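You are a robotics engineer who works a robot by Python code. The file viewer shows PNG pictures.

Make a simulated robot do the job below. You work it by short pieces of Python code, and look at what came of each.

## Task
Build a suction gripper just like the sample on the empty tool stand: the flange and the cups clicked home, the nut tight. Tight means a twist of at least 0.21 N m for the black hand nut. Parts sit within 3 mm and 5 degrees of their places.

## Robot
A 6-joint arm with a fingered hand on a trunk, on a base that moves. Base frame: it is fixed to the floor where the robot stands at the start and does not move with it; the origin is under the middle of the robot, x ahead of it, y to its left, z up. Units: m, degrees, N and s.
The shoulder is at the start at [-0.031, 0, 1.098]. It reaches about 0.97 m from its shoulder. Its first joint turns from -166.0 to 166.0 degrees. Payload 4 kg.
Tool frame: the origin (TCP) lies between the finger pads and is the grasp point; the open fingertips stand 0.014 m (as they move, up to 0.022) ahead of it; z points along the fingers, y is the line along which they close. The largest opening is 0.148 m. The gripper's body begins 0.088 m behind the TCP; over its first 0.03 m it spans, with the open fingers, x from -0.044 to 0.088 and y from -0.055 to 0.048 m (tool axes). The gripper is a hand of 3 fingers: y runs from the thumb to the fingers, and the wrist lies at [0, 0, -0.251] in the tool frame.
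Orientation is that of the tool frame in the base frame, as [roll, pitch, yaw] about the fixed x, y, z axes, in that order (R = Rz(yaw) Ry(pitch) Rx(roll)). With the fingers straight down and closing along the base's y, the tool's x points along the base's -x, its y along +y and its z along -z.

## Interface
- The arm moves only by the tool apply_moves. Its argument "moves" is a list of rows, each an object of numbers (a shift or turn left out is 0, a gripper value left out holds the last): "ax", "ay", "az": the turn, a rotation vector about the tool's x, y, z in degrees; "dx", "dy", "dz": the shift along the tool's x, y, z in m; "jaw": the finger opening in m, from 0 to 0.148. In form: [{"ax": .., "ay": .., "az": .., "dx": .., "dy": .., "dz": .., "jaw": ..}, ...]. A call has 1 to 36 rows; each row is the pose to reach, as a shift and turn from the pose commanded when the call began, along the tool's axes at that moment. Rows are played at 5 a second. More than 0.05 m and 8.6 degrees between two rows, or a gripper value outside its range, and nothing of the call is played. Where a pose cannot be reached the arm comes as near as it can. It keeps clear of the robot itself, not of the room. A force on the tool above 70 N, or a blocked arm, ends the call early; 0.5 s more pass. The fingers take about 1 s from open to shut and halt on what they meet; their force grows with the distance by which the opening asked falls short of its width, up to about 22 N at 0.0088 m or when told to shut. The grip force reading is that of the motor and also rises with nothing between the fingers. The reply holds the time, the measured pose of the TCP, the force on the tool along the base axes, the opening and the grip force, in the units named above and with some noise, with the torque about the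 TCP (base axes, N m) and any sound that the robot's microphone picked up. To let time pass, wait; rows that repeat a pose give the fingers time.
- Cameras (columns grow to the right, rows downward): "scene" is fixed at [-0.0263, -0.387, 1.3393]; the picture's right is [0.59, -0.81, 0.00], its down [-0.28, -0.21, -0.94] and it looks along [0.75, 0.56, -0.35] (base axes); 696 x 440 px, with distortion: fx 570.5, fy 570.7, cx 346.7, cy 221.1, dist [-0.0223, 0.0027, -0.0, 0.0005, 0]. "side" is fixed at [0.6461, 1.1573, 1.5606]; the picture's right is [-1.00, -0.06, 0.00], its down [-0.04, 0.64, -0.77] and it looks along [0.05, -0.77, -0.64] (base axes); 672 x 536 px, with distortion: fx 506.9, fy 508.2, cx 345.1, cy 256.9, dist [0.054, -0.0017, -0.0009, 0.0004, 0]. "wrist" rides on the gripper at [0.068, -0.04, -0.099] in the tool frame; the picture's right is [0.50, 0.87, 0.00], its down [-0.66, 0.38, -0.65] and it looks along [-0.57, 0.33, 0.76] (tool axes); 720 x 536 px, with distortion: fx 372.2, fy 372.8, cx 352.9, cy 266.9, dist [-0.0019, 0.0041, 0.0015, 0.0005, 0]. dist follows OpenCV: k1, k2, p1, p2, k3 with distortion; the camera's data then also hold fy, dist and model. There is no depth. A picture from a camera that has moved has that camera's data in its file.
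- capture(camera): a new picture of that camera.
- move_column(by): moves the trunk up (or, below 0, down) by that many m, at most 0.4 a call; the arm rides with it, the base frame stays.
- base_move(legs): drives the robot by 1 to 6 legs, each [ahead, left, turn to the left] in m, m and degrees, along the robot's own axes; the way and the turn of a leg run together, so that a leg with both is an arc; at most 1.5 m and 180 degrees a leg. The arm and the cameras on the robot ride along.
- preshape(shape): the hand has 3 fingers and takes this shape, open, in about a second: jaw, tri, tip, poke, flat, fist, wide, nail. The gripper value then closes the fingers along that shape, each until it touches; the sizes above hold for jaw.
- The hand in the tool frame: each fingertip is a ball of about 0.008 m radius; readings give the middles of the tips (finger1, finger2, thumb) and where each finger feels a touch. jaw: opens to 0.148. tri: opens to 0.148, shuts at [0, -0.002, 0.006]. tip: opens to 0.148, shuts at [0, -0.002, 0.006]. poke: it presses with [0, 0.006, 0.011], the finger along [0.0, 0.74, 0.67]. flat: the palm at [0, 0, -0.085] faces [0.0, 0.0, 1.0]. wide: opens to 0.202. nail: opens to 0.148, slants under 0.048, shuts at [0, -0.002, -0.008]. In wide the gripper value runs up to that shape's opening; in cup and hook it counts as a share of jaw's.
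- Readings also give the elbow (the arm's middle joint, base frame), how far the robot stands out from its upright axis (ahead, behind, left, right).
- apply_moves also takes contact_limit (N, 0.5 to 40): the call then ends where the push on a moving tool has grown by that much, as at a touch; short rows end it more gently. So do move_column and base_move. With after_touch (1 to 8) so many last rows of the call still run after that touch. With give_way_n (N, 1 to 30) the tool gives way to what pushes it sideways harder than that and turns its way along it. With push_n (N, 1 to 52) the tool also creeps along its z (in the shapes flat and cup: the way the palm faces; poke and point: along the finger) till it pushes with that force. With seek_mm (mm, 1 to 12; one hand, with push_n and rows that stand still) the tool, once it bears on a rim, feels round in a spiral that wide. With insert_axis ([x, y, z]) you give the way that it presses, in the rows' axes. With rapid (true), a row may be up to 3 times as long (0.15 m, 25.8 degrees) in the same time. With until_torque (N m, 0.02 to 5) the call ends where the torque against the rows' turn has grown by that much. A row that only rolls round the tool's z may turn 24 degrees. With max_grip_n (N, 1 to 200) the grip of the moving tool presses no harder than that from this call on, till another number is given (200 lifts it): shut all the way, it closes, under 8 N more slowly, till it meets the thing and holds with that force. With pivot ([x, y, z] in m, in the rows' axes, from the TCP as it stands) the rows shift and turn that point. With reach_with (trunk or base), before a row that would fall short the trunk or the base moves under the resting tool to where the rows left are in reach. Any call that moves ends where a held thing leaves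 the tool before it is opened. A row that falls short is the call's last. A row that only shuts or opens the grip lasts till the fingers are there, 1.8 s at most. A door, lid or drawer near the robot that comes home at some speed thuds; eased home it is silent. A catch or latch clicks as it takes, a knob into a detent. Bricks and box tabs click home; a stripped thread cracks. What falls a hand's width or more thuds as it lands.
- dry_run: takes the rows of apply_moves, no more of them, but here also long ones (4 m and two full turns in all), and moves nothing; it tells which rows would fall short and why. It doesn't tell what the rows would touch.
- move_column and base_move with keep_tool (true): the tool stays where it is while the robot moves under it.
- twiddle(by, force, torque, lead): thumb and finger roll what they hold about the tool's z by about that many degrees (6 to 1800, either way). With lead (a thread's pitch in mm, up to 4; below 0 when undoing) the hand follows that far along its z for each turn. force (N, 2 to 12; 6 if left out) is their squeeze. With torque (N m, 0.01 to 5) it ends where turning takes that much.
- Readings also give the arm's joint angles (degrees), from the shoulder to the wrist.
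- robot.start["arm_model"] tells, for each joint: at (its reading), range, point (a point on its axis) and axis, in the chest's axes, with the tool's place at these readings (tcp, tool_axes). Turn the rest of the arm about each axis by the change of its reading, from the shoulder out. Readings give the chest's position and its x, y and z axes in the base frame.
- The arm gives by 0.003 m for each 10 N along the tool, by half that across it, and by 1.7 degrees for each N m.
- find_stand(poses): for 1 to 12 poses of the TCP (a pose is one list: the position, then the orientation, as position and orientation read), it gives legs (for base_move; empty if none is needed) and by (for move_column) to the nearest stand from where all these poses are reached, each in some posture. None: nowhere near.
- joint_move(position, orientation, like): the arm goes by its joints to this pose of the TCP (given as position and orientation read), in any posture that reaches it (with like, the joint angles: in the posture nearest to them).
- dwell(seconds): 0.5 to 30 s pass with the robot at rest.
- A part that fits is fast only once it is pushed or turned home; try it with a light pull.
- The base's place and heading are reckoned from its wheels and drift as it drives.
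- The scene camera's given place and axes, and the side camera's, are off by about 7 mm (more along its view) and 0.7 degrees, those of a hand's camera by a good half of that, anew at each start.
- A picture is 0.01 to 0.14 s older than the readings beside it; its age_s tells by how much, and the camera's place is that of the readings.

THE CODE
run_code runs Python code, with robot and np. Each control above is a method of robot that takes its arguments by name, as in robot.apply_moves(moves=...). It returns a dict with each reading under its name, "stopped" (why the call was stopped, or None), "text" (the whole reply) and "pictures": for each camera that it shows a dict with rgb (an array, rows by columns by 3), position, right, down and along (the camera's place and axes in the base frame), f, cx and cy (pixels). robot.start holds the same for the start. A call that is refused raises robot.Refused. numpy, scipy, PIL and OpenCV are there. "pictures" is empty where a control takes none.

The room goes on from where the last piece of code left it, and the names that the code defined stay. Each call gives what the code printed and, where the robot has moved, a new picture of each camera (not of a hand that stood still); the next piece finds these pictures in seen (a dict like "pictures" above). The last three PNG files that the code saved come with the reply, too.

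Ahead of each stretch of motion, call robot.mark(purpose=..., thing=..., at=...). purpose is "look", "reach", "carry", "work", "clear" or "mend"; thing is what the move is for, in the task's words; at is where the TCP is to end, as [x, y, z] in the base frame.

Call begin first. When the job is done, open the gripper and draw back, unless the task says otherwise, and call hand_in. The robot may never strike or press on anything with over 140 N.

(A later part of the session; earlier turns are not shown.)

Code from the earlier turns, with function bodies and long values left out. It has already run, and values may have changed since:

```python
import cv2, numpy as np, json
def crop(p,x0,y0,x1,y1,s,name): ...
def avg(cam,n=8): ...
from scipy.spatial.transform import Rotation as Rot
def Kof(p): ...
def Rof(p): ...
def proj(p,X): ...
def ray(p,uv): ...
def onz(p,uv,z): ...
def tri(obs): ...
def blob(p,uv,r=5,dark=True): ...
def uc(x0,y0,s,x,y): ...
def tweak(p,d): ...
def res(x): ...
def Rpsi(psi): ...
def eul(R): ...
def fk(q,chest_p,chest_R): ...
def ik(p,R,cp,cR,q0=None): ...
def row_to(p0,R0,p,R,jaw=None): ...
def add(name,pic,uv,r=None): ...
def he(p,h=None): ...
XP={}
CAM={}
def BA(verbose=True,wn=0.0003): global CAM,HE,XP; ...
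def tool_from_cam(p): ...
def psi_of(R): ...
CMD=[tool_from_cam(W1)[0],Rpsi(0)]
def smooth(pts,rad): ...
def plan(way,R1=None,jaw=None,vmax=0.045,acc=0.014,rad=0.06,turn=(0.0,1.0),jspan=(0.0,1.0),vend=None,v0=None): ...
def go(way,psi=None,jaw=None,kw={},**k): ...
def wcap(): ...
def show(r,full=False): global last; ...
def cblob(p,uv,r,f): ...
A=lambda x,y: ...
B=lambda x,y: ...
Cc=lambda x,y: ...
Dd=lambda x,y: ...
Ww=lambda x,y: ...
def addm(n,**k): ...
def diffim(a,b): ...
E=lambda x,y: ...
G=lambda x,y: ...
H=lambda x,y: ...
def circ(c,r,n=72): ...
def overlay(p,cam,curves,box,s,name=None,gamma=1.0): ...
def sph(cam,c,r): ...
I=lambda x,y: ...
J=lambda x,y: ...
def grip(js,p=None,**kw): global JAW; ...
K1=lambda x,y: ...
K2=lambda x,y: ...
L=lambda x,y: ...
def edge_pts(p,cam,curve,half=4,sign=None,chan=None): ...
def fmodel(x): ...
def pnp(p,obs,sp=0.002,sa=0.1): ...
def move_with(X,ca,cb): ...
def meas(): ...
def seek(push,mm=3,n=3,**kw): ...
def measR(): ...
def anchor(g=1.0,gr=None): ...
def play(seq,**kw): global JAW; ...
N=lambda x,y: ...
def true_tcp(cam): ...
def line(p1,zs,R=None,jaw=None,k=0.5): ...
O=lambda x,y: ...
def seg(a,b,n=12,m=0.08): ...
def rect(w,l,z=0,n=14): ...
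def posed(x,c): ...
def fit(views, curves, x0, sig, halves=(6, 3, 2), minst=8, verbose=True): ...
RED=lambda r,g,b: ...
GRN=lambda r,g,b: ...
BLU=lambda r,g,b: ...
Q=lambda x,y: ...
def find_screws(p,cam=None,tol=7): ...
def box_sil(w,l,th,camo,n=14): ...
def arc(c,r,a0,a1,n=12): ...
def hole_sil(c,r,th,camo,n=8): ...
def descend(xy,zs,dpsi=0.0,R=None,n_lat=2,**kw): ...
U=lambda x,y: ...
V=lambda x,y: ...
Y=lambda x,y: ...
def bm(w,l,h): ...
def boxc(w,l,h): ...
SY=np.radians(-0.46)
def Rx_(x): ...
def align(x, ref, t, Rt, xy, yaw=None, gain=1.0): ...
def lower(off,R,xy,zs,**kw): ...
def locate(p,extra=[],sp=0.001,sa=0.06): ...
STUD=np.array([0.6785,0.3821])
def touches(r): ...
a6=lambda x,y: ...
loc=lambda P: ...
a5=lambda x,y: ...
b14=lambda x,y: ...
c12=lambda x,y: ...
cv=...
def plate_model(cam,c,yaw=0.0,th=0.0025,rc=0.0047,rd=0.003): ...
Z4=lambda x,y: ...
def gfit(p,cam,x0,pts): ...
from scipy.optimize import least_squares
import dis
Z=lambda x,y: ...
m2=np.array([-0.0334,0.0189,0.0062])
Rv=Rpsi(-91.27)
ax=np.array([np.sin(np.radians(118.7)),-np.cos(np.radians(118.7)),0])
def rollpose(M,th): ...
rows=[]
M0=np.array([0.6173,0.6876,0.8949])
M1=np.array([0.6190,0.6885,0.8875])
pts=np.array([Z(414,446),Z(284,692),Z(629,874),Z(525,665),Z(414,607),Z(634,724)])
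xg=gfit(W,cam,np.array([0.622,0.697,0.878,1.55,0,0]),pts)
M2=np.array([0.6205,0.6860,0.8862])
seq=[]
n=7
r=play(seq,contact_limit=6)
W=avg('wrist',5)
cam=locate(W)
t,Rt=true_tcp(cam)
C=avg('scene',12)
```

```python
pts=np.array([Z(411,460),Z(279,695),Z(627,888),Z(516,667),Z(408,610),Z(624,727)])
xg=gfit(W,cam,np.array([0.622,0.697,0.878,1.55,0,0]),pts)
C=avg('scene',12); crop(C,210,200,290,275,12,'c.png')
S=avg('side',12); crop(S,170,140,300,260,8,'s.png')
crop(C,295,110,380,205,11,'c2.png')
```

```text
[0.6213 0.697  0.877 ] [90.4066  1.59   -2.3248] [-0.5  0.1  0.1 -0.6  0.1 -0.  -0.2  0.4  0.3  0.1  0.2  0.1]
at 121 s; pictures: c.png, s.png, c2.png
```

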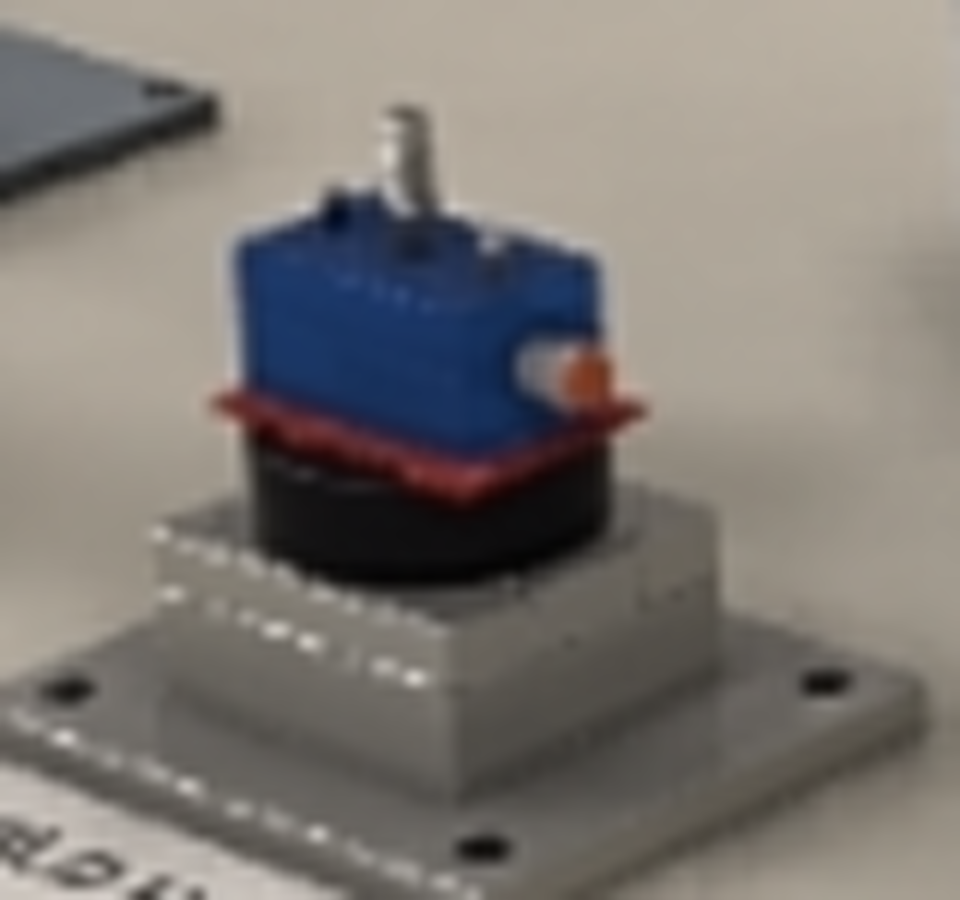

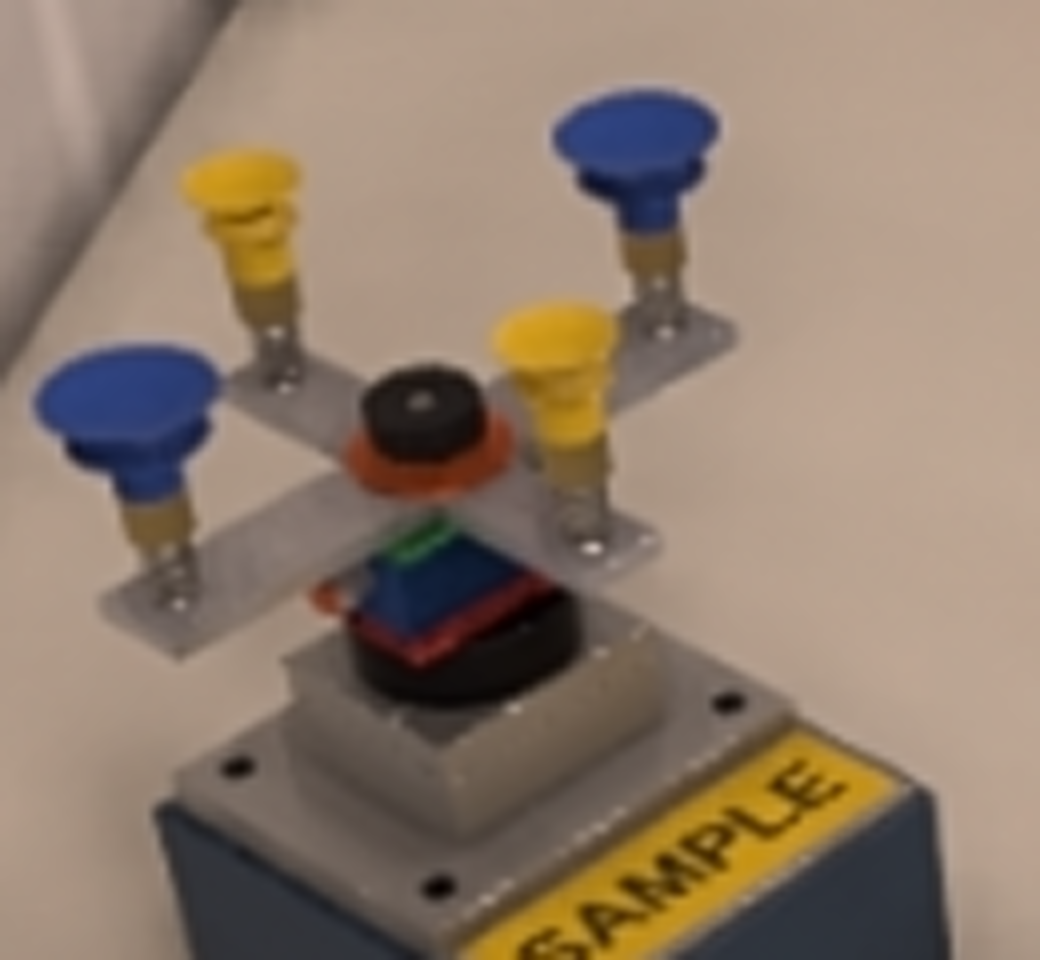

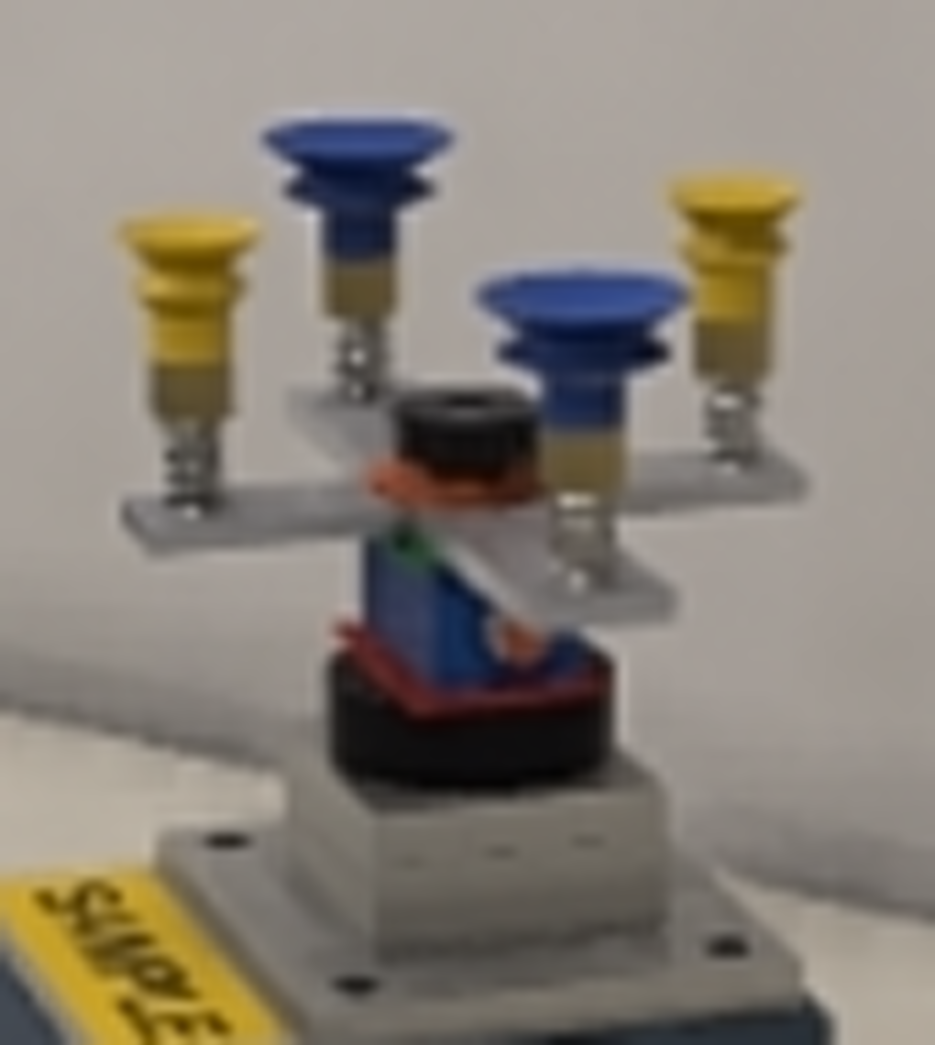

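```python
Zs=lambda x,y: uc(170,140,8,x,y); Zc=lambda x,y: uc(295,110,11,x,y)
cs,cc=CAM['side'],CAM['scene']
def T(a,b):
    return tri([(cs,Zs(*a)),(cc,Zc(*b))])
print('nut',T((423,400),(467,402)))
for n,a,b in [('blueN(+y) top',(128,392),(358,135)),('blueF top',(637,128),(582,293)),('yel near top',(556,335),(190,232)),('yel far top',(242,175),(736,192)),
  ('bN foot',(180,603),(360,402)),('bF foot',(664,333),(577,585)),('yN foot',(594,549),(191,514)),('yF foot',(286,386),(733,467))]:
    print(n,T(a,b))
print({k:XP[k] for k in ['s_nut','sa_nr','sa_nl','st_nl','st_nr','st_fr','st_fl','cross','cr_h1','cr_h2']})
```

```text
nut (array([0.9385, 0.3604, 1.0399]), [array([-0.16, -0.26]), array([-0.15,  0.22])])
blueN(+y) top (array([0.982 , 0.4214, 1.0784]), [array([-0.05, -0.08]), array([-0.04,  0.06])])
blueF top (array([0.8946, 0.2988, 1.0786]), [array([0.09, 0.17]), array([ 0.1 , -0.15])])
yel near top (array([0.8937, 0.3917, 1.0779]), [array([0.02, 0.03]), array([ 0.02, -0.02])])
yel far top (array([0.9832, 0.3273, 1.0786]), [array([0.11, 0.2 ]), array([ 0.1 , -0.17])])
bN foot (array([0.9818, 0.422 , 1.0226]), [array([-0.1 , -0.15]), array([-0.08,  0.12])])
bF foot (array([0.8949, 0.3007, 1.0229]), [array([-0.01, -0.01]), array([-0.01,  0.01])])
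yN foot (array([0.893 , 0.3932, 1.0219]), [array([-0.22, -0.33]), array([-0.21,  0.27])])
yF foot (array([0.9835, 0.3287, 1.0222]), [array([-0.19, -0.32]), array([-0.18,  0.27])])
{'s_nut': array([0.9386, 0.3607, 1.04  ]), 'sa_nr': array([0.8801, 0.3429, 0.9399]), 'sa_nl': array([0.9354, 0.421 , 0.9399]), 'st_nl': array([0.6411, 0.4304, 0.8698]), 'st_nr': array([0.6403, 0.3345, 0.8698]), 'st_fr': array([0.7162, 0.3339, 0.8698]), 'st_fl': array([0.717 , 0.4298, 0.8698]), 'cross': array([0.7818, 0.7369, 0.8815]), 'cr_h1': array([0.7815, 0.7188, 0.8815]), 'cr_h2': array([0.7817, 0.7549, 0.8815])}
at 121 s; pictures: none, as the robot has not moved
```

```python
yaw_s=np.arctan2(0.122,0.0872)-np.pi/2
sx=lambda z: np.array([0.9385,0.3606,z,yaw_s,0,0])
rect=lambda w,l: np.array([[w/2,l/2,0],[-w/2,l/2,0],[-w/2,-l/2,0],[w/2,-l/2,0],[w/2,l/2,0]])
dz=0.9399-0.8698
cur=[posed(sx(0.947+dz),rect(.04,.058)),posed(sx(0.9175+dz),rect(.04,.058)),posed(sx(0.953+dz),rect(.026,.174)),posed(sx(0.953+dz),rect(.134,.026))]
overlay(S,cs,cur,(195,175,255,235),16,'s.png')
overlay(C,cc,cur,(315,140,360,185),20,'c.png')
```

```text
at 121 s; pictures: s.png, c.png
```

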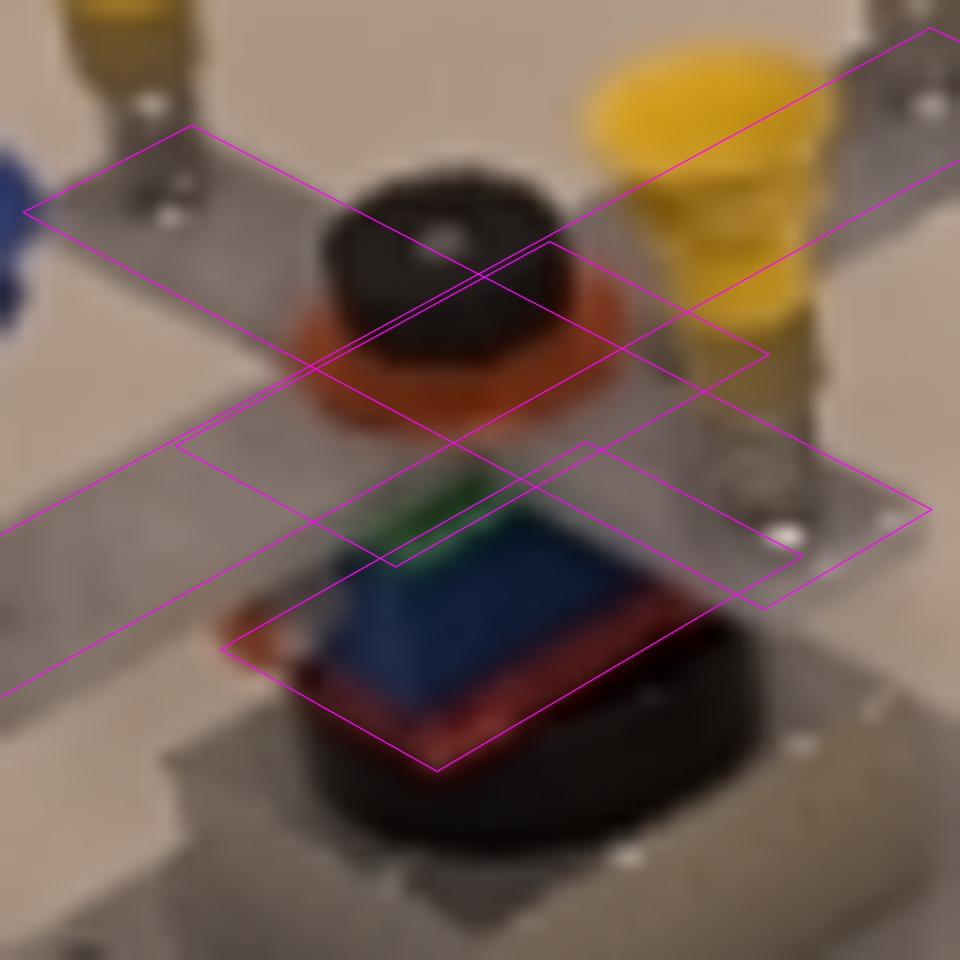

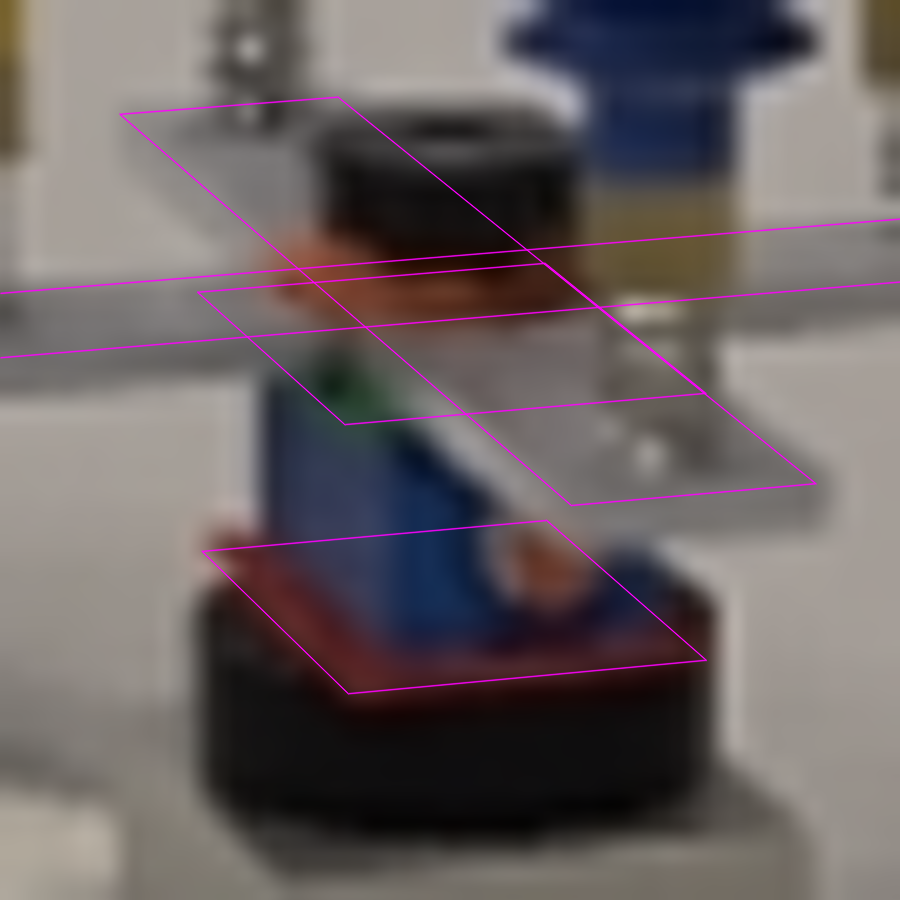

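```python
from scipy.spatial.transform import Slerp
CMD[0]=t.copy(); CMD[1]=Rt.copy()
def tips(j):
    r_=j/2+0.008
    return np.array([[r_*.866,r_*.5,.006],[-r_*.866,r_*.5,.006],[0,-r_,.006]])
pa,Ra=CMD[0].copy(),CMD[1].copy()
pb=np.array([0.6263,0.697,0.903]); Rb=Rpsi(-29.6)
sl=Slerp([0,1],Rot.from_matrix([Ra,Rb]))
print(np.degrees(Rot.from_matrix(Ra.T@Rb).magnitude()))
seq=[(pa+[0,0,0.003],Ra,None),(pa+[0,0,0.008],Ra,None)]
n=14
for i in range(1,n+1):
    u=i/n; s=u*u*(3-2*u); R_=sl(s).as_matrix(); j=0.06+0.006*s
    p_=pa+(pb-pa)*s
    low=(tips(j)@R_.T)[:,2].min()
    p_[2]=0.897+0.005*np.sin(np.pi*u)-low
    seq.append((p_,R_,0.066 if i>=5 else None))
print(seq[-1][0])
robot.mark(purpose='mend',thing='green plate',at=list(seq[-1][0]))
r=play(seq)
W=avg('wrist',5); cam=locate(W); t,Rt=true_tcp(cam); print(t)
crop(W,200,60,560,400,3,'w.png')
```

```text
76.32709669783958
[0.6263 0.697  0.903 ]
clock=124.3 position=[0.6262, 0.6964, 0.9035] orientation=[-179.9, 0.1, 150.3] force=[-0.5, 0.7, -0.3] moment=[-0.03, -0.01, 0.01] gripper_width=0.0665 finger_force=0.0 fingertips=[[0.036, 0.021, 0.0061], [-0.0343, 0.0211, 0.0062], [0.0001, -0.0413, 0.0057]] 
   cam-tcp [0.6259 0.6964 0.9028] psi -29.83 zaxis [ 0.0008 -0.0015 -1.    ] cmd [0.6263 0.697  0.903 ] -29.6
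['tL_nr', 'tL_fr', 'tL_fl']
pnp mm [-0.2346  1.4437  0.1537] deg [-0.0045 -0.0084  0.0102] res [ 0.  -0.1  0.2  0.3 -0.1 -0.1]
[0.6257 0.6978 0.9029]
at 124 s; pictures: scene, wrist, side, w.png
```

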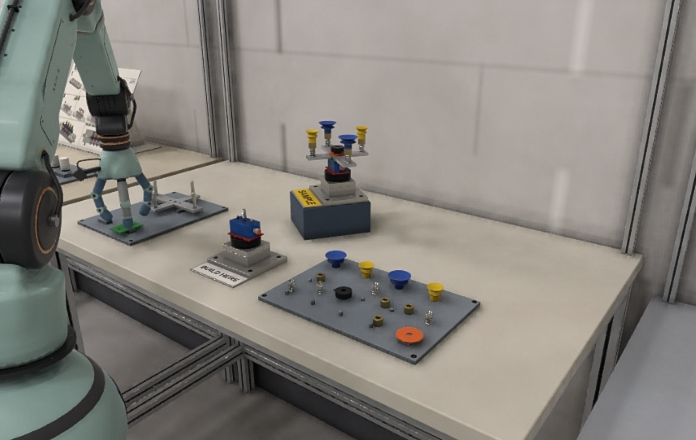

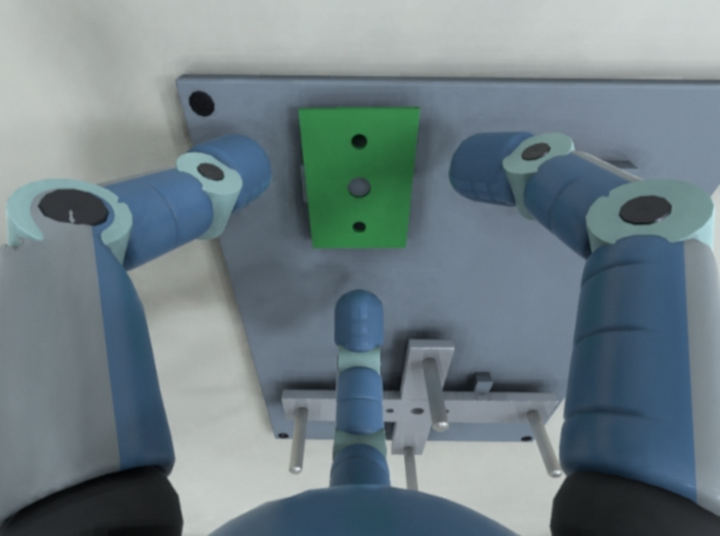

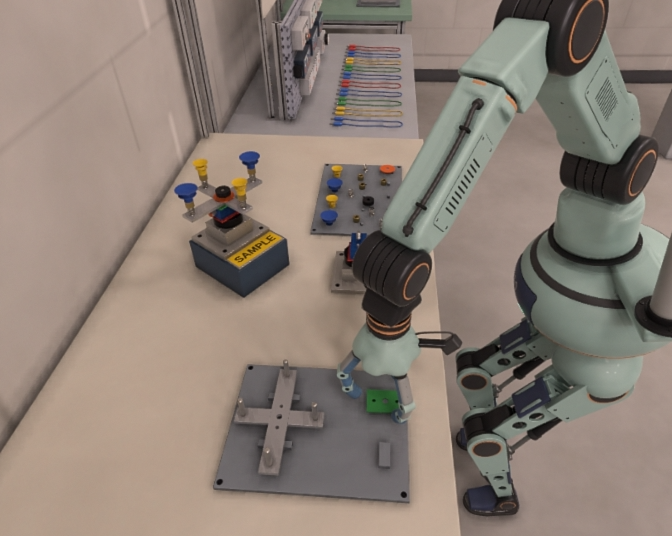

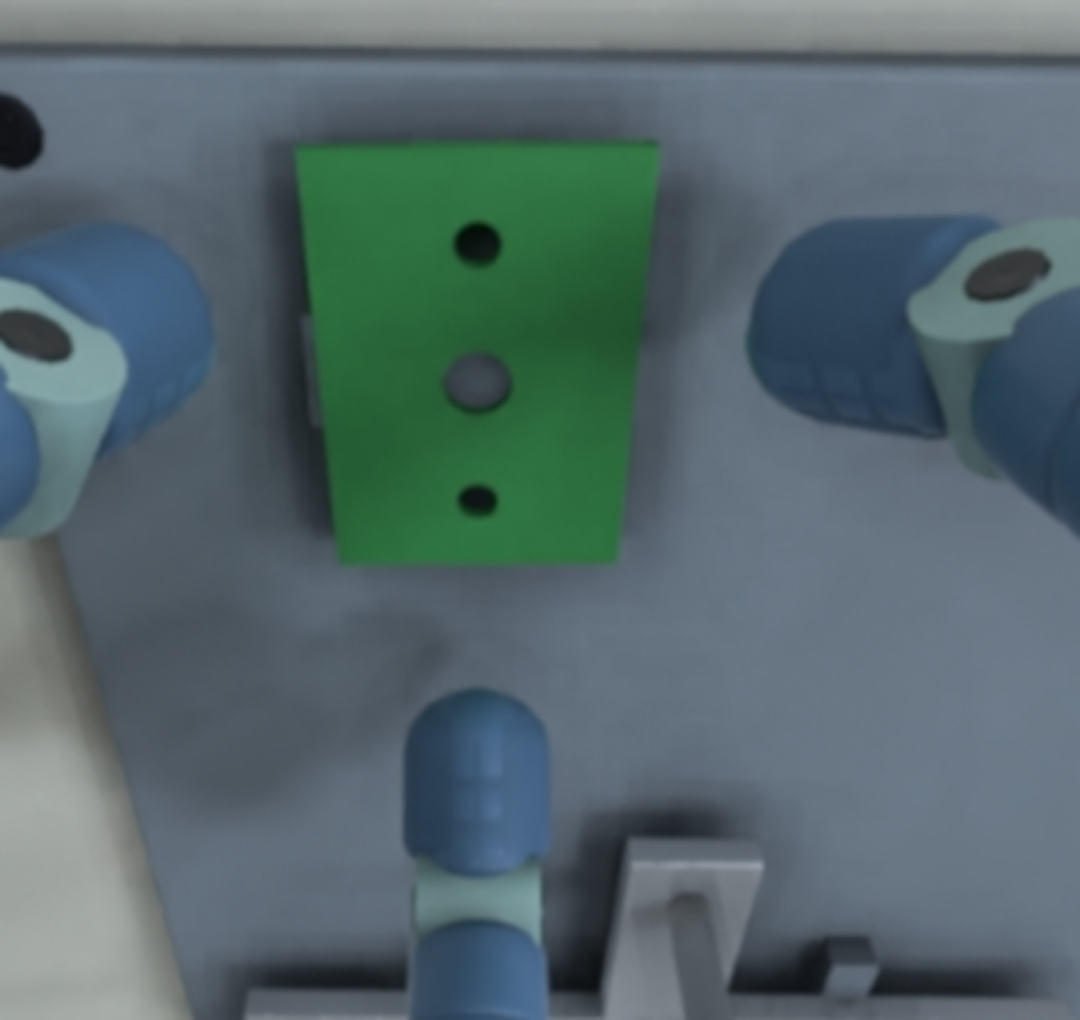

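```python
WX1,camX1=W,cam
pts=np.array([Z(658,147),Z(297,151),Z(340,564),Z(477,382),Z(477,244),Z(477,501)])
xg=gfit(W,cam,np.array([0.622,0.697,0.878,1.57,0,0]),pts)
cv=plate_model(cam,xg[:3],xg[3]); print(type(cv),len(cv),type(cv[0]))
res=fit([(W,cam,GRN)],cv,xg,np.array([0.002,0.002,0.0005,0.05,0.02,0.02]))
print(res)
crop(W,260,310,590,500,4,'x.png')
```

```text
[0.6221 0.6969 0.8759] [90.7532  0.1047 -0.5138] [-0.2 -0.2  0.  -0.3 -0.1  0.   0.1  0.3  0.   0.4  0.2 -0.3]
Traceback (most recent call last):
  File "code100", line 4, in <module>
    cv=plate_model(cam,xg[:3],xg[3]); print(type(cv),len(cv),type(cv[0]))
  File "code71", line 11, in plate_model
    return box_sil(0.04,0.058,th,co)+hole_sil([0,0,0],rc,th,co)+hole_sil([0,0.018,0],rd,th,co,6)+hole_sil([0,-0.018,0],rd,th,co,6)
           ~~~~~~~^^^^^^^^^^^^^^^^^^
  File "code38", line 30, in box_sil
    for c,nr in zip(rect(w,l,0,n),[(1,0),(0,1),(-1,0),(0,-1)]):
                    ~~~~^^^^^^^^^
TypeError: <lambda>() takes 2 positional arguments but 4 were given
at 124 s; pictures: none, as the robot has not moved
```

```python
def rect(w,l,z=0,n=20):
    s=np.linspace(-0.9,0.9,n); o=np.ones(n)
    return [np.c_[o*w/2,s*l/2,o*z],np.c_[-s*w/2,o*l/2,o*z],np.c_[-o*w/2,-s*l/2,o*z],np.c_[s*w/2,-o*l/2,o*z]]
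import types
mine=['Z','S','C','T','tips','sx','cs','cc','dz','ax','cur','sl','m2','M0','M1','M2','Rv','R0','p0','pe','d1','seq','rows','n','u','s','j','low','pa','pb','Ra','Rb','tc','xg','pts','cam','t','Rt','W','r','f','q','c','v','p']
def names(co):
    out=set()
    for i in dis.get_instructions(co):
        if i.opname=='LOAD_GLOBAL': out.add(i.argval)
    for c in co.co_consts:
        if hasattr(c,'co_code'): out|=names(c)
    return out
for k,v_ in list(globals().items()):
    if isinstance(v_,types.FunctionType) and v_.__code__.co_filename.startswith('code'):
        bad=names(v_.__code__)&set(mine)
        if bad: print(k,bad)
cv=plate_model(cam,xg[:3],xg[3]); print(type(cv),len(cv),type(cv[0]))
res=fit([(W,cam,GRN)],cv,xg,np.array([0.002,0.002,0.0005,0.05,0.02,0.02]))
print(res)
crop(W,260,310,590,500,4,'x.png')
```

```text
T {'cc', 'cs'}
rollpose {'ax', 'm2', 'Rv'}
<class 'list'> 10 <class 'tuple'>
fit [0.6216 0.6968 0.8774] deg [90.73  0.    0.73] n 96 med 0.15 mean -0.05
[0.6216 0.6968 0.8774 1.5835 0.     0.0127]
at 124 s; pictures: x.png
```

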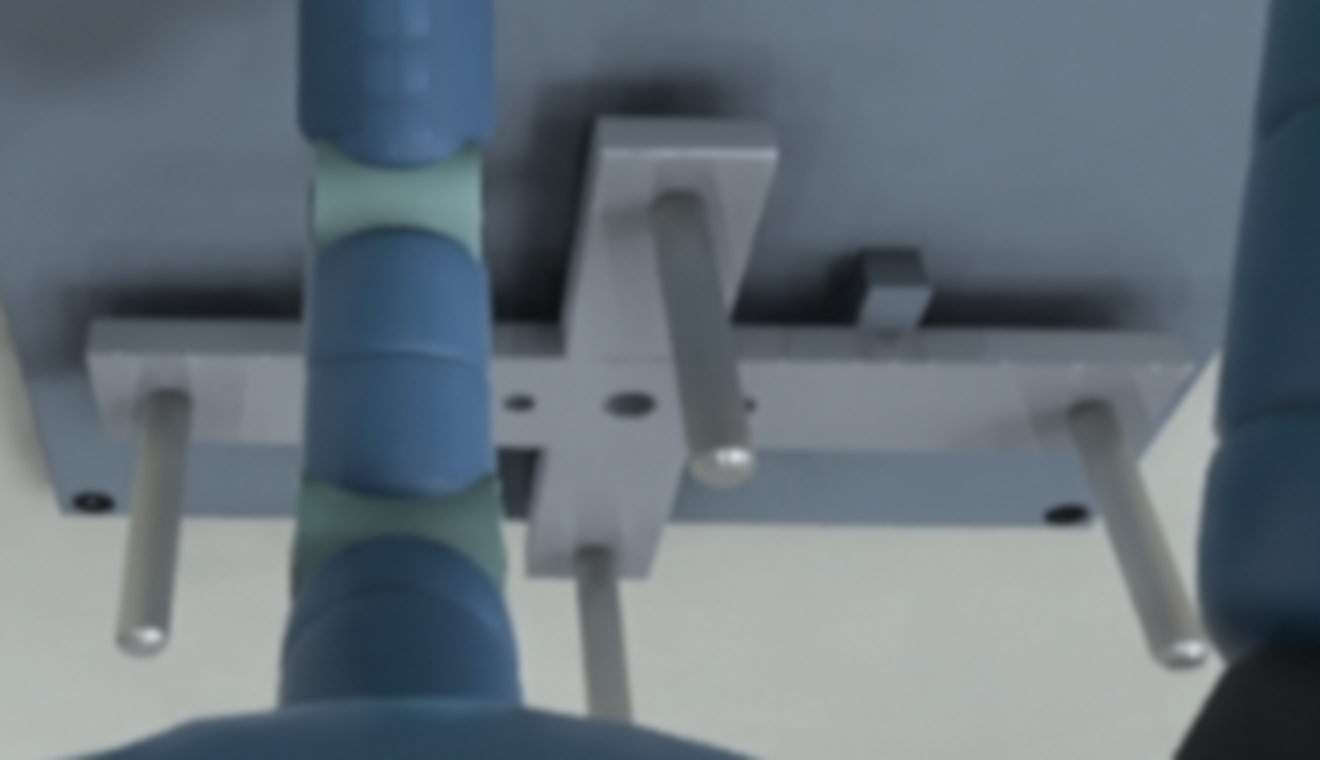

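```python
CMD[0]=t.copy(); CMD[1]=Rt.copy()
xy=np.array([0.6216+0.005,0.6969])
robot.mark(purpose='reach',thing='green plate',at=[xy[0],xy[1],0.883])
r=descend(xy,[0.900,0.895,0.890,0.8865,0.8845,0.8828],R=Rpsi(-29.3),contact_limit=3)
W=avg('wrist',5); cam=locate(W); t,Rt=true_tcp(cam); print(t,psi_of(Rt))
xg=fit([(W,cam,GRN)],plate_model(cam,res[:3],res[3]),res,np.array([0.002,0.002,0.0005,0.05,0.02,0.02]))
```

```text
clock=126.0 position=[0.6281, 0.6953, 0.8836] orientation=[-179.9, 0.2, 150.6] force=[0.5, 0.5, 1.1] moment=[-0.01, -0.01, 0.0] gripper_width=0.0665 finger_force=0.1 fingertips=[[0.036, 0.021, 0.0061], [-0.0343, 0.0211, 0.0062], [0.0001, -0.0413, 0.0057]] 
   cam-tcp [0.6281 0.6953 0.882 ] psi -29.37 zaxis [-0.0001 -0.0019 -1.    ] cmd [0.6266 0.6969 0.8828] -29.3
['tL_nr', 'tL_fr']
pnp mm [-0.9285  1.3706  0.7791] deg [ 0.0037 -0.0156  0.0093] res [ 0.  -0.1  0.1  0.2]
[0.6272 0.6967 0.8828] -29.358891532096116
fit [0.6214 0.697  0.8779] deg [90.71 -0.17  0.52] n 96 med 0.15 mean -0.03
at 126 s; pictures: scene, wrist, side
```

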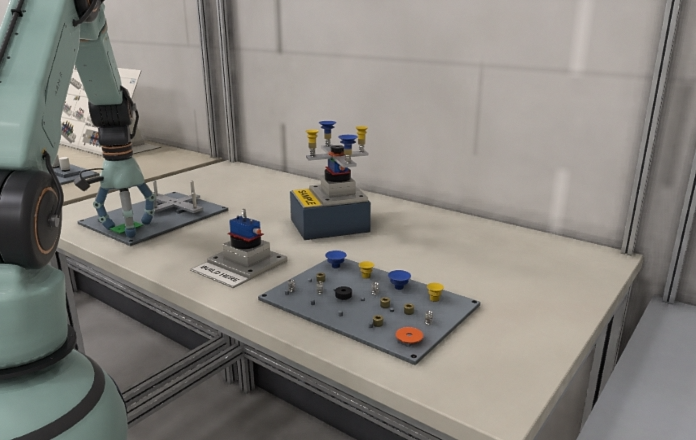

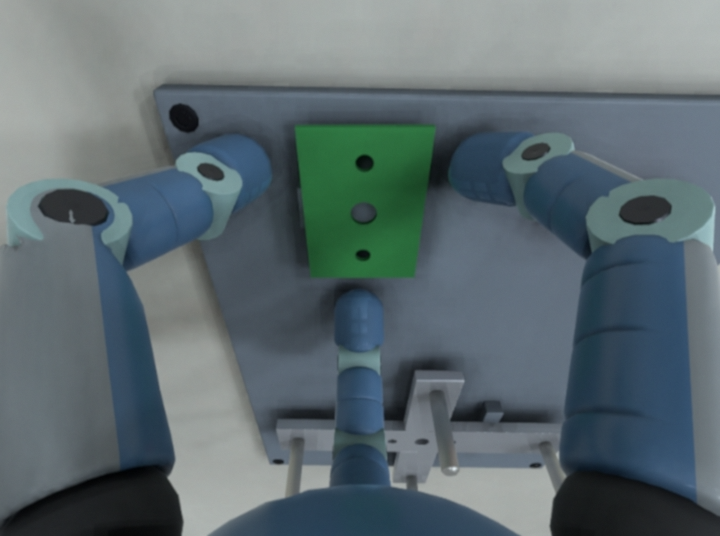

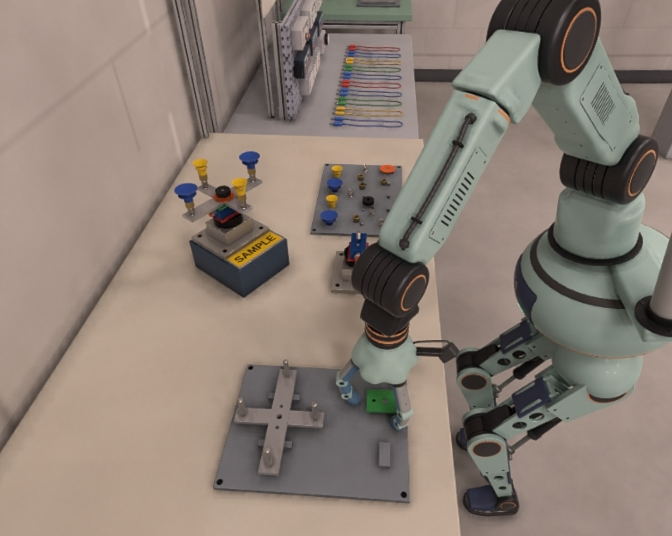

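```python
WX2,camX2=W,cam
CMD[0]=t.copy()
robot.mark(purpose='reach',thing='green plate',at=[0.6267,0.697,0.8822])
r=grip([0.056,0.0],p=np.array([0.6267,0.697,0.8822]),max_grip_n=3.5)
W=avg('wrist',4); cam=locate(W); t,Rt=true_tcp(cam); print(t,psi_of(Rt))
SG=np.array([0.003,0.003,0.002,0.08,0.08,0.08])
xg=fit([(W,cam,GRN)],plate_model(cam,xg[:3],xg[3]),xg,SG)
print(Rt.T@(xg[:3]-t))
```

```text
clock=127.7 position=[0.6257, 0.6955, 0.8834] orientation=[-179.8, 0.2, 150.6] force=[-0.7, -0.8, 0.2] moment=[-0.04, 0.0, 0.02] gripper_width=0.0436 finger_force=3.3 fingertips=[[0.0269, 0.0152, 0.0062], [-0.0249, 0.0144, 0.0058], [-0.0001, -0.0301, 0.0058]] 
   > touch: [[0.0244, 0.0091, 0.0066], [-0.0203, 0.0115, 0.0058], [0.0029, -0.0237, 0.007]]
   cam-tcp [0.6273 0.6959 0.882 ] psi -29.39 zaxis [ 0.0001 -0.0025 -1.    ] cmd [0.6267 0.697  0.8822] -29.3
['tL_nr']
pnp mm [-1.1294 -0.1875 -0.1945] deg [-0.0007  0.0059 -0.0029] res [-0. -0.]
[0.6262 0.6957 0.8818] -29.388484181477345
fit [0.6199 0.6952 0.8774] deg [91.22 -0.28  0.11] n 87 med 0.15 mean 0.0
[ 0.0052 -0.0036  0.0044]
at 128 s; pictures: scene, wrist, side
```

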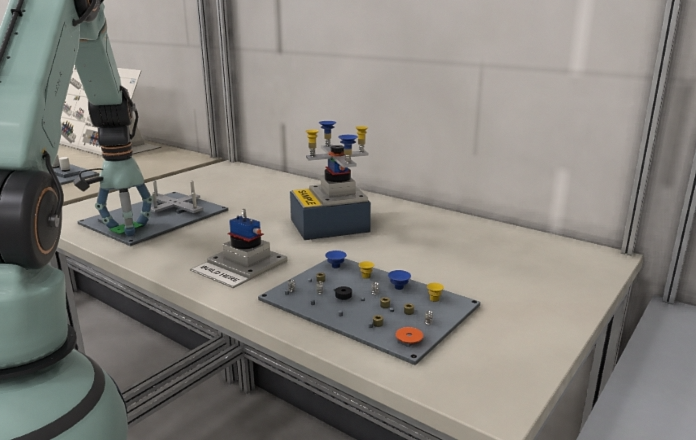

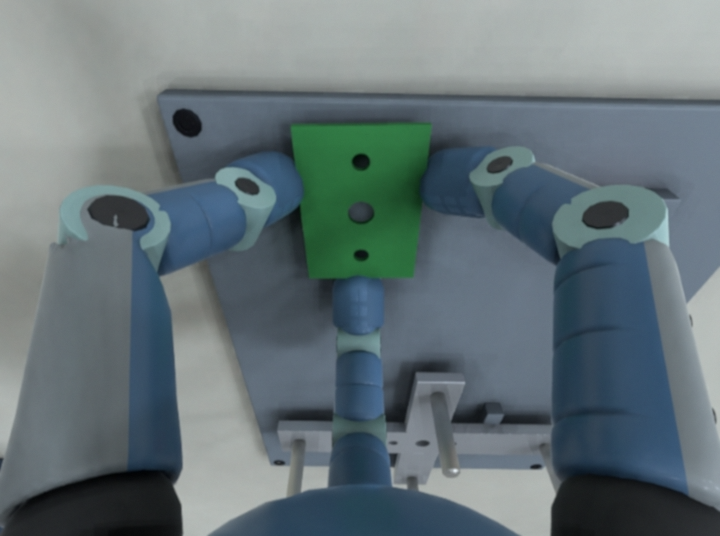

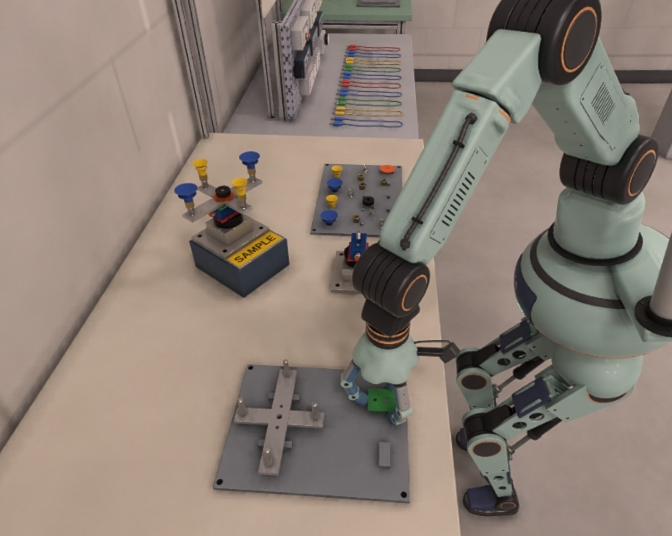

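```python
CMD[0]=t.copy()
tg=np.array([STUD[0],STUD[1]-0.0073,0.980])
robot.mark(purpose='carry',thing='green plate',at=list(tg))
r=go([t+[0,0,0.03],np.array([0.645,0.60,0.99]),np.array([tg[0],tg[1]+0.03,1.0]),np.array([tg[0],tg[1],0.997]),tg],psi=-121.1,rad=0.03,turn=(0.1,0.85))
W=avg('wrist',4); cam=locate(W); t,Rt=true_tcp(cam); print(t,psi_of(Rt))
x0=np.r_[t+Rt@np.array([0.006,-0.004,0.0044]),np.radians(SY),0,0]
xg=fit([(W,cam,GRN)],plate_model(cam,x0[:3],x0[3]),x0,SG)
print(Rt.T@(xg[:3]-t), xg[:2]-STUD)
overlay(W,cam,[posed(xg,c[0]) for c in plate_model(cam,xg[:3],xg[3])]+[circ([STUD[0],STUD[1],0.9695],0.0038)],(260,100,460,310),5,'o.png')
```

```text
clock=131.5 position=[0.6805, 0.374, 0.9798] orientation=[-180.0, 0.3, 59.1] force=[0.1, 0.2, 0.3] moment=[0.04, 0.0, -0.01] gripper_width=0.0419 finger_force=3.8 fingertips=[[0.0269, 0.0152, 0.0062], [-0.0247, 0.0148, 0.0061], [0.0, -0.0289, 0.0054]] 
   > touch: [[0.0241, 0.0101, 0.005], [-0.0194, 0.012, 0.0056], [0.0036, -0.0241, 0.0059]]
   cam-tcp [0.682  0.3751 0.98  ] psi -120.95 zaxis [-0.0035 -0.0053 -1.    ] cmd [0.6785 0.3748 0.98  ] -121.1
['tR_nl', 'tR_fl']
pnp mm [-0.5524 -0.704  -0.1915] deg [-0.0053  0.0088 -0.0059] res [ 0.1  0.  -0.1  0. ]
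[0.6815 0.3744 0.9798] -120.96031714366028
fit [0.6815 0.3806 0.9742] deg [0.31 0.37 0.7 ] n 85 med 0.23 mean -0.04
[ 0.0054 -0.0031  0.0056] [ 0.003  -0.0015]
at 132 s; pictures: scene, wrist, side, o.png
```

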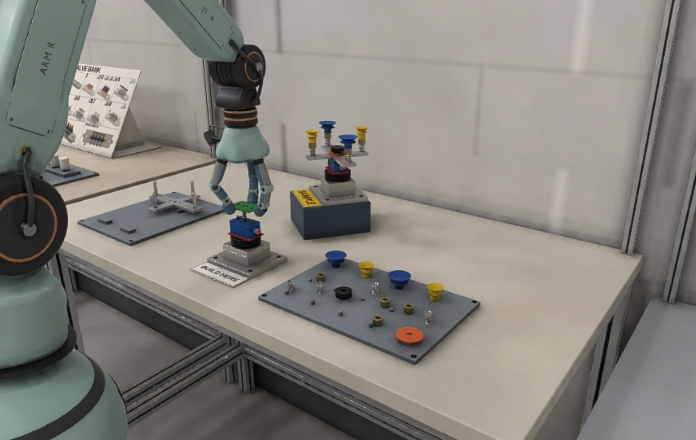

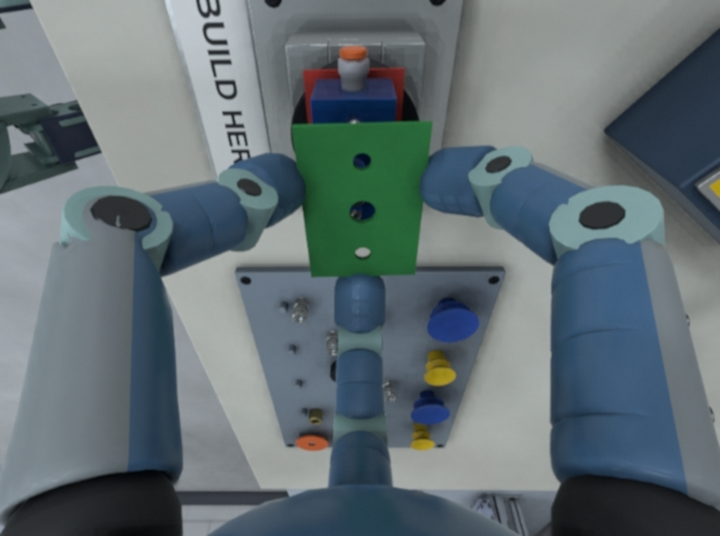

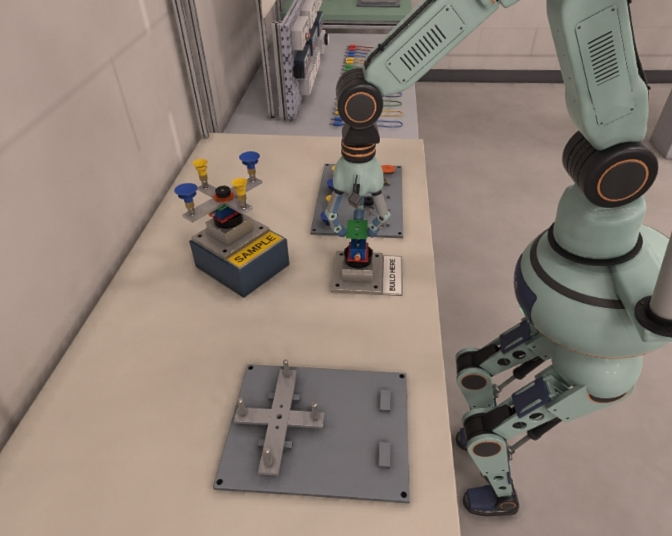

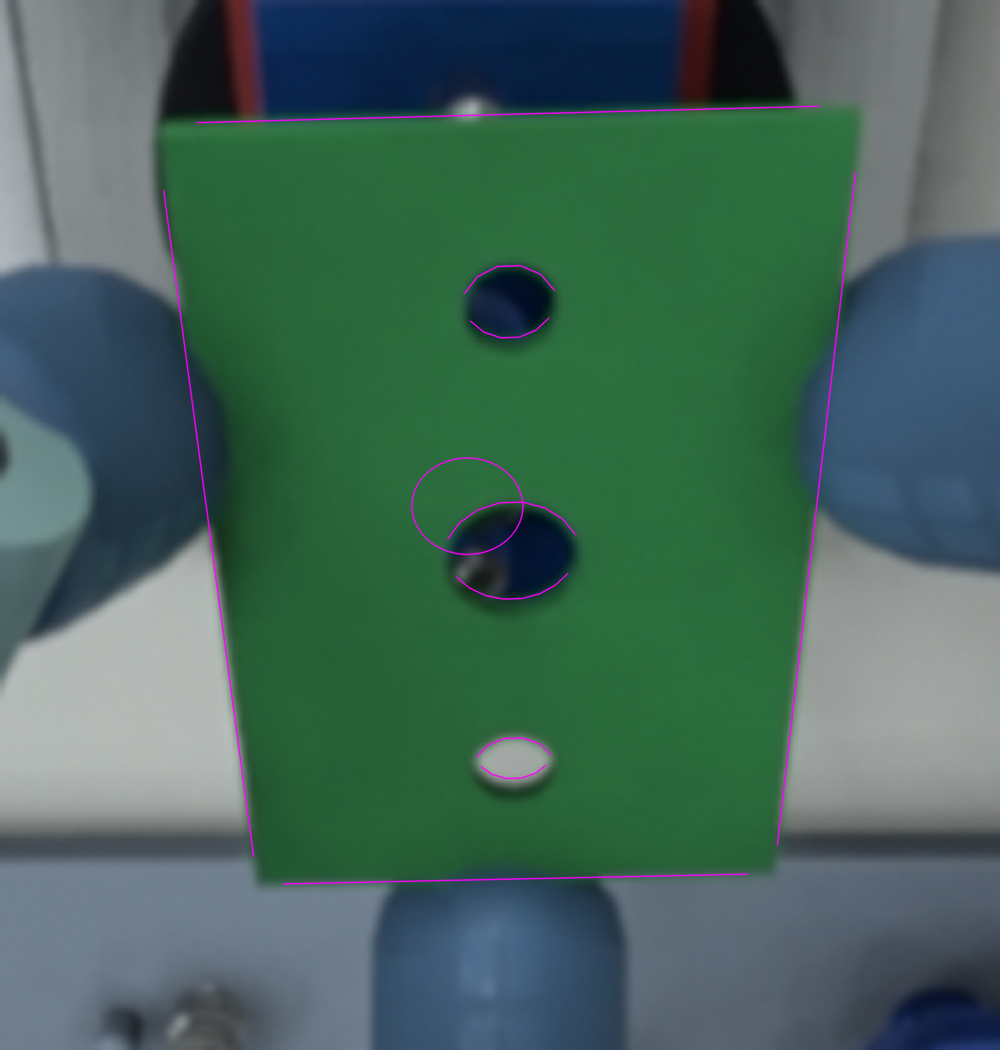

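```python
from scipy import ndimage as ndi
print(GRN,RED,BLU)
def chan_img(p,ch):
    a=p['rgb'].astype(float)
    if ch is None: return a.mean(2)
    return ch(a) if callable(ch) else a@np.array(ch,float)
def P2(cam,X):
    return np.array(proj(cam,np.asarray(X,float))).reshape(-1,2)
def edges(im,uv,nr,half,sign=0):
    s=np.arange(-half-1,half+1.01,0.25)
    P=uv[:,None,:]+s[None,:,None]*nr[:,None,:]
    v=ndi.map_coordinates(im,[P[...,1],P[...,0]],order=1,mode='nearest')
    g=ndi.gaussian_filter1d(v,2.5,axis=1,order=1)*4
    g=np.abs(g) if sign==0 else g*sign
    gi=g[:,4:-4]; k=gi.argmax(1)+4; i=np.arange(len(uv))
    a,b,c=g[i,k-1],g[i,k],g[i,k+1]
    off=s[k]+0.25*np.clip(0.5*(a-c)/np.minimum(a-2*b+c,-1e-9),-1,1)
    ok=(k>4)&(k<len(s)-5)&(uv[:,0]>2)&(uv[:,1]>2)&(uv[:,0]<im.shape[1]-3)&(uv[:,1]<im.shape[0]-3)
    return off,b*ok
def mfit(views,x0,sig,halves=(4,2.5,1.5),minst=3,bias=0.3,verbose=True,ret=False):
    """views: (pic,cam,chan,model) ; model(x,cam)-> list of world curves"""
    x=np.array(x0,float); x0=x.copy(); sig=np.array(sig,float)
    ims=[chan_img(v[0],v[2]) for v in views]; b=np.zeros(len(views))
    for h in halves:
        D=[]
        for im,(pic,cam_,ch,mod) in zip(ims,views):
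            U=[];N=[]
            for c in mod(x,cam_):
                uv=P2(cam_,c); tg=np.gradient(uv,axis=0); tg/=np.linalg.norm(tg,axis=1)[:,None]+1e-12
                U.append(uv); N.append(np.c_[tg[:,1],-tg[:,0]])
            U=np.vstack(U);N=np.vstack(N)
            off,st=edges(im,U,N,h)
            E=U+off[:,None]*N
            sg=np.sign(ndi.map_coordinates(im,(E-N).T[::-1],order=1,mode='nearest')-ndi.map_coordinates(im,(E+N).T[::-1],order=1,mode='nearest'))
            ok=st>max(minst,0.35*np.percentile(st,80))
            D.append((E,N,ok,sg))
        def f(z):
            out=[(z[:len(x)]-x0)/sig*0.5,z[len(x):]/bias*0.5]
            for k,((pic,cam_,ch,mod),(E,N,ok,sg)) in enumerate(zip(views,D)):
                U=P2(cam_,np.vstack(mod(z[:len(x)],cam_)))
                d=((E-U)*N).sum(1)-sg*z[len(x)+k]
                out.append((np.sign(d)*np.sqrt(np.log1p((d/0.35)**2))*0.35)[ok])
            return np.concatenate(out)
        s=least_squares(f,np.r_[x,b],x_scale=np.r_[sig,np.ones(len(views))*0.3])
        x=s.x[:len(x0)]; b=s.x[len(x0):]
    if verbose: print('mfit',x[:3].round(4),np.degrees(x[3:6]).round(2),x[6:].round(4),'n',[int(d[2].sum()) for d in D],'bias',b.round(2),'med',np.median(np.abs(s.fun)).round(2))
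    return (x,D) if ret else x
def pmodel(xi,holes=True):
    cache={}
    def m(x,cam_):
        k=id(cam_)
        if k not in cache:
            cv=[c[0] for c in plate_model(cam_,xi[:3],xi[3])]
            cache[k]=cv if holes else cv[:4]
        return [posed(x,c) for c in cache[k]]
    return m
def ov(pic,cam_,curves,c3,half,s,name):
    u,v=P2(cam_,[c3])[0]; overlay(pic,cam_,curves,(int(u-half),int(v-half),int(u+half),int(v+half)),s,name)
C=avg('scene',10); S=avg('side',10)
xm=mfit([(W,cam,GRN,pmodel(xg)),(C,cc,GRN,pmodel(xg,False)),(S,cs,GRN,pmodel(xg,False))],xg,SG)
xm2=mfit([(C,cc,GRN,pmodel(xg,False)),(S,cs,GRN,pmodel(xg,False))],xg,[.003,.003,.003,.01,.01,.01])
xm3=mfit([(W,cam,GRN,pmodel(xg))],xg,SG)
xr0=np.array([STUD[0],STUD[1],0.9175,np.radians(SY),0,0])
stud=[circ([STUD[0],STUD[1],z],0.004) for z in (0.9695,0.955)]+[circ([STUD[0],STUD[1]+d,0.9515],0.0025) for d in (-.018,.018)]
ov(C,cc,pmodel(xm,False)(xm,cc)+pmodel(xr0,False)(xr0,cc)+stud,[STUD[0],STUD[1],0.947],32,15,'c.png')
ov(S,cs,pmodel(xm,False)(xm,cs)+pmodel(xr0,False)(xr0,cs)+stud,[STUD[0],STUD[1],0.947],28,16,'s.png')
overlay(W,cam,pmodel(xm)(xm,cam)+pmodel(xr0,False)(xr0,cam)+stud,(240,0,480,290),4,'o.png')
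```

```text
<function <lambda> at 0x7f1477c9c540> <function <lambda> at 0x7f1477c9ca40> <function <lambda> at 0x7f1477c9c5e0>
Traceback (most recent call last):
  File "code105", line 60, in <module>
    xm=mfit([(W,cam,GRN,pmodel(xg)),(C,cc,GRN,pmodel(xg,False)),(S,cs,GRN,pmodel(xg,False))],xg,SG)
  File "code105", line 23, in mfit
    ims=[chan_img(v[0],v[2]) for v in views]; b=np.zeros(len(views))
         ~~~~~~~~^^^^^^^^^^^
  File "code105", line 6, in chan_img
    return ch(a) if callable(ch) else a@np.array(ch,float)
           ~~^^^
TypeError: <lambda>() missing 2 required positional arguments: 'g' and 'b'
at 132 s; pictures: none, as the robot has not moved
```

```python
def chan_img(p,ch):
    a=p['rgb'].astype(float)
    if ch is None: return a.mean(2)
    return ch(a[...,0],a[...,1],a[...,2]) if callable(ch) else a@np.array(ch,float)
print(GRN(1,0,0),GRN(0,1,0),GRN(0,0,1))
xm=mfit([(W,cam,GRN,pmodel(xg)),(C,cc,GRN,pmodel(xg,False)),(S,cs,GRN,pmodel(xg,False))],xg,SG)
xm2=mfit([(C,cc,GRN,pmodel(xg,False)),(S,cs,GRN,pmodel(xg,False))],xg,[.003,.003,.003,.01,.01,.01])
xm3=mfit([(W,cam,GRN,pmodel(xg))],xg,SG)
xr0=np.array([STUD[0],STUD[1],0.9175,np.radians(SY),0,0])
stud=[circ([STUD[0],STUD[1],z],0.004) for z in (0.9695,0.955)]+[circ([STUD[0],STUD[1]+d,0.9515],0.0025) for d in (-.018,.018)]
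ov(C,cc,pmodel(xm,False)(xm,cc)+pmodel(xr0,False)(xr0,cc)+stud,[STUD[0],STUD[1],0.947],32,15,'c.png')
ov(S,cs,pmodel(xm,False)(xm,cs)+pmodel(xr0,False)(xr0,cs)+stud,[STUD[0],STUD[1],0.947],28,16,'s.png')
overlay(W,cam,pmodel(xm)(xm,cam)+pmodel(xr0,False)(xr0,cam)+stud,(240,0,480,290),4,'o.png')
```

```text
-0.5 1.0 -0.5
mfit [0.6815 0.381  0.9747] [0.26 0.23 0.96] [] n [85, 33, 56] bias [-0.3  -0.36 -0.15] med 0.2
mfit [0.6815 0.3813 0.9751] [ 0.32 -0.27  0.81] [] n [33, 56] bias [-0.4  -0.21] med 0.12
mfit [0.6815 0.3804 0.9739] [0.3  0.38 0.76] [] n [84] bias [0.13] med 0.26
at 132 s; pictures: c.png, s.png, o.png
```

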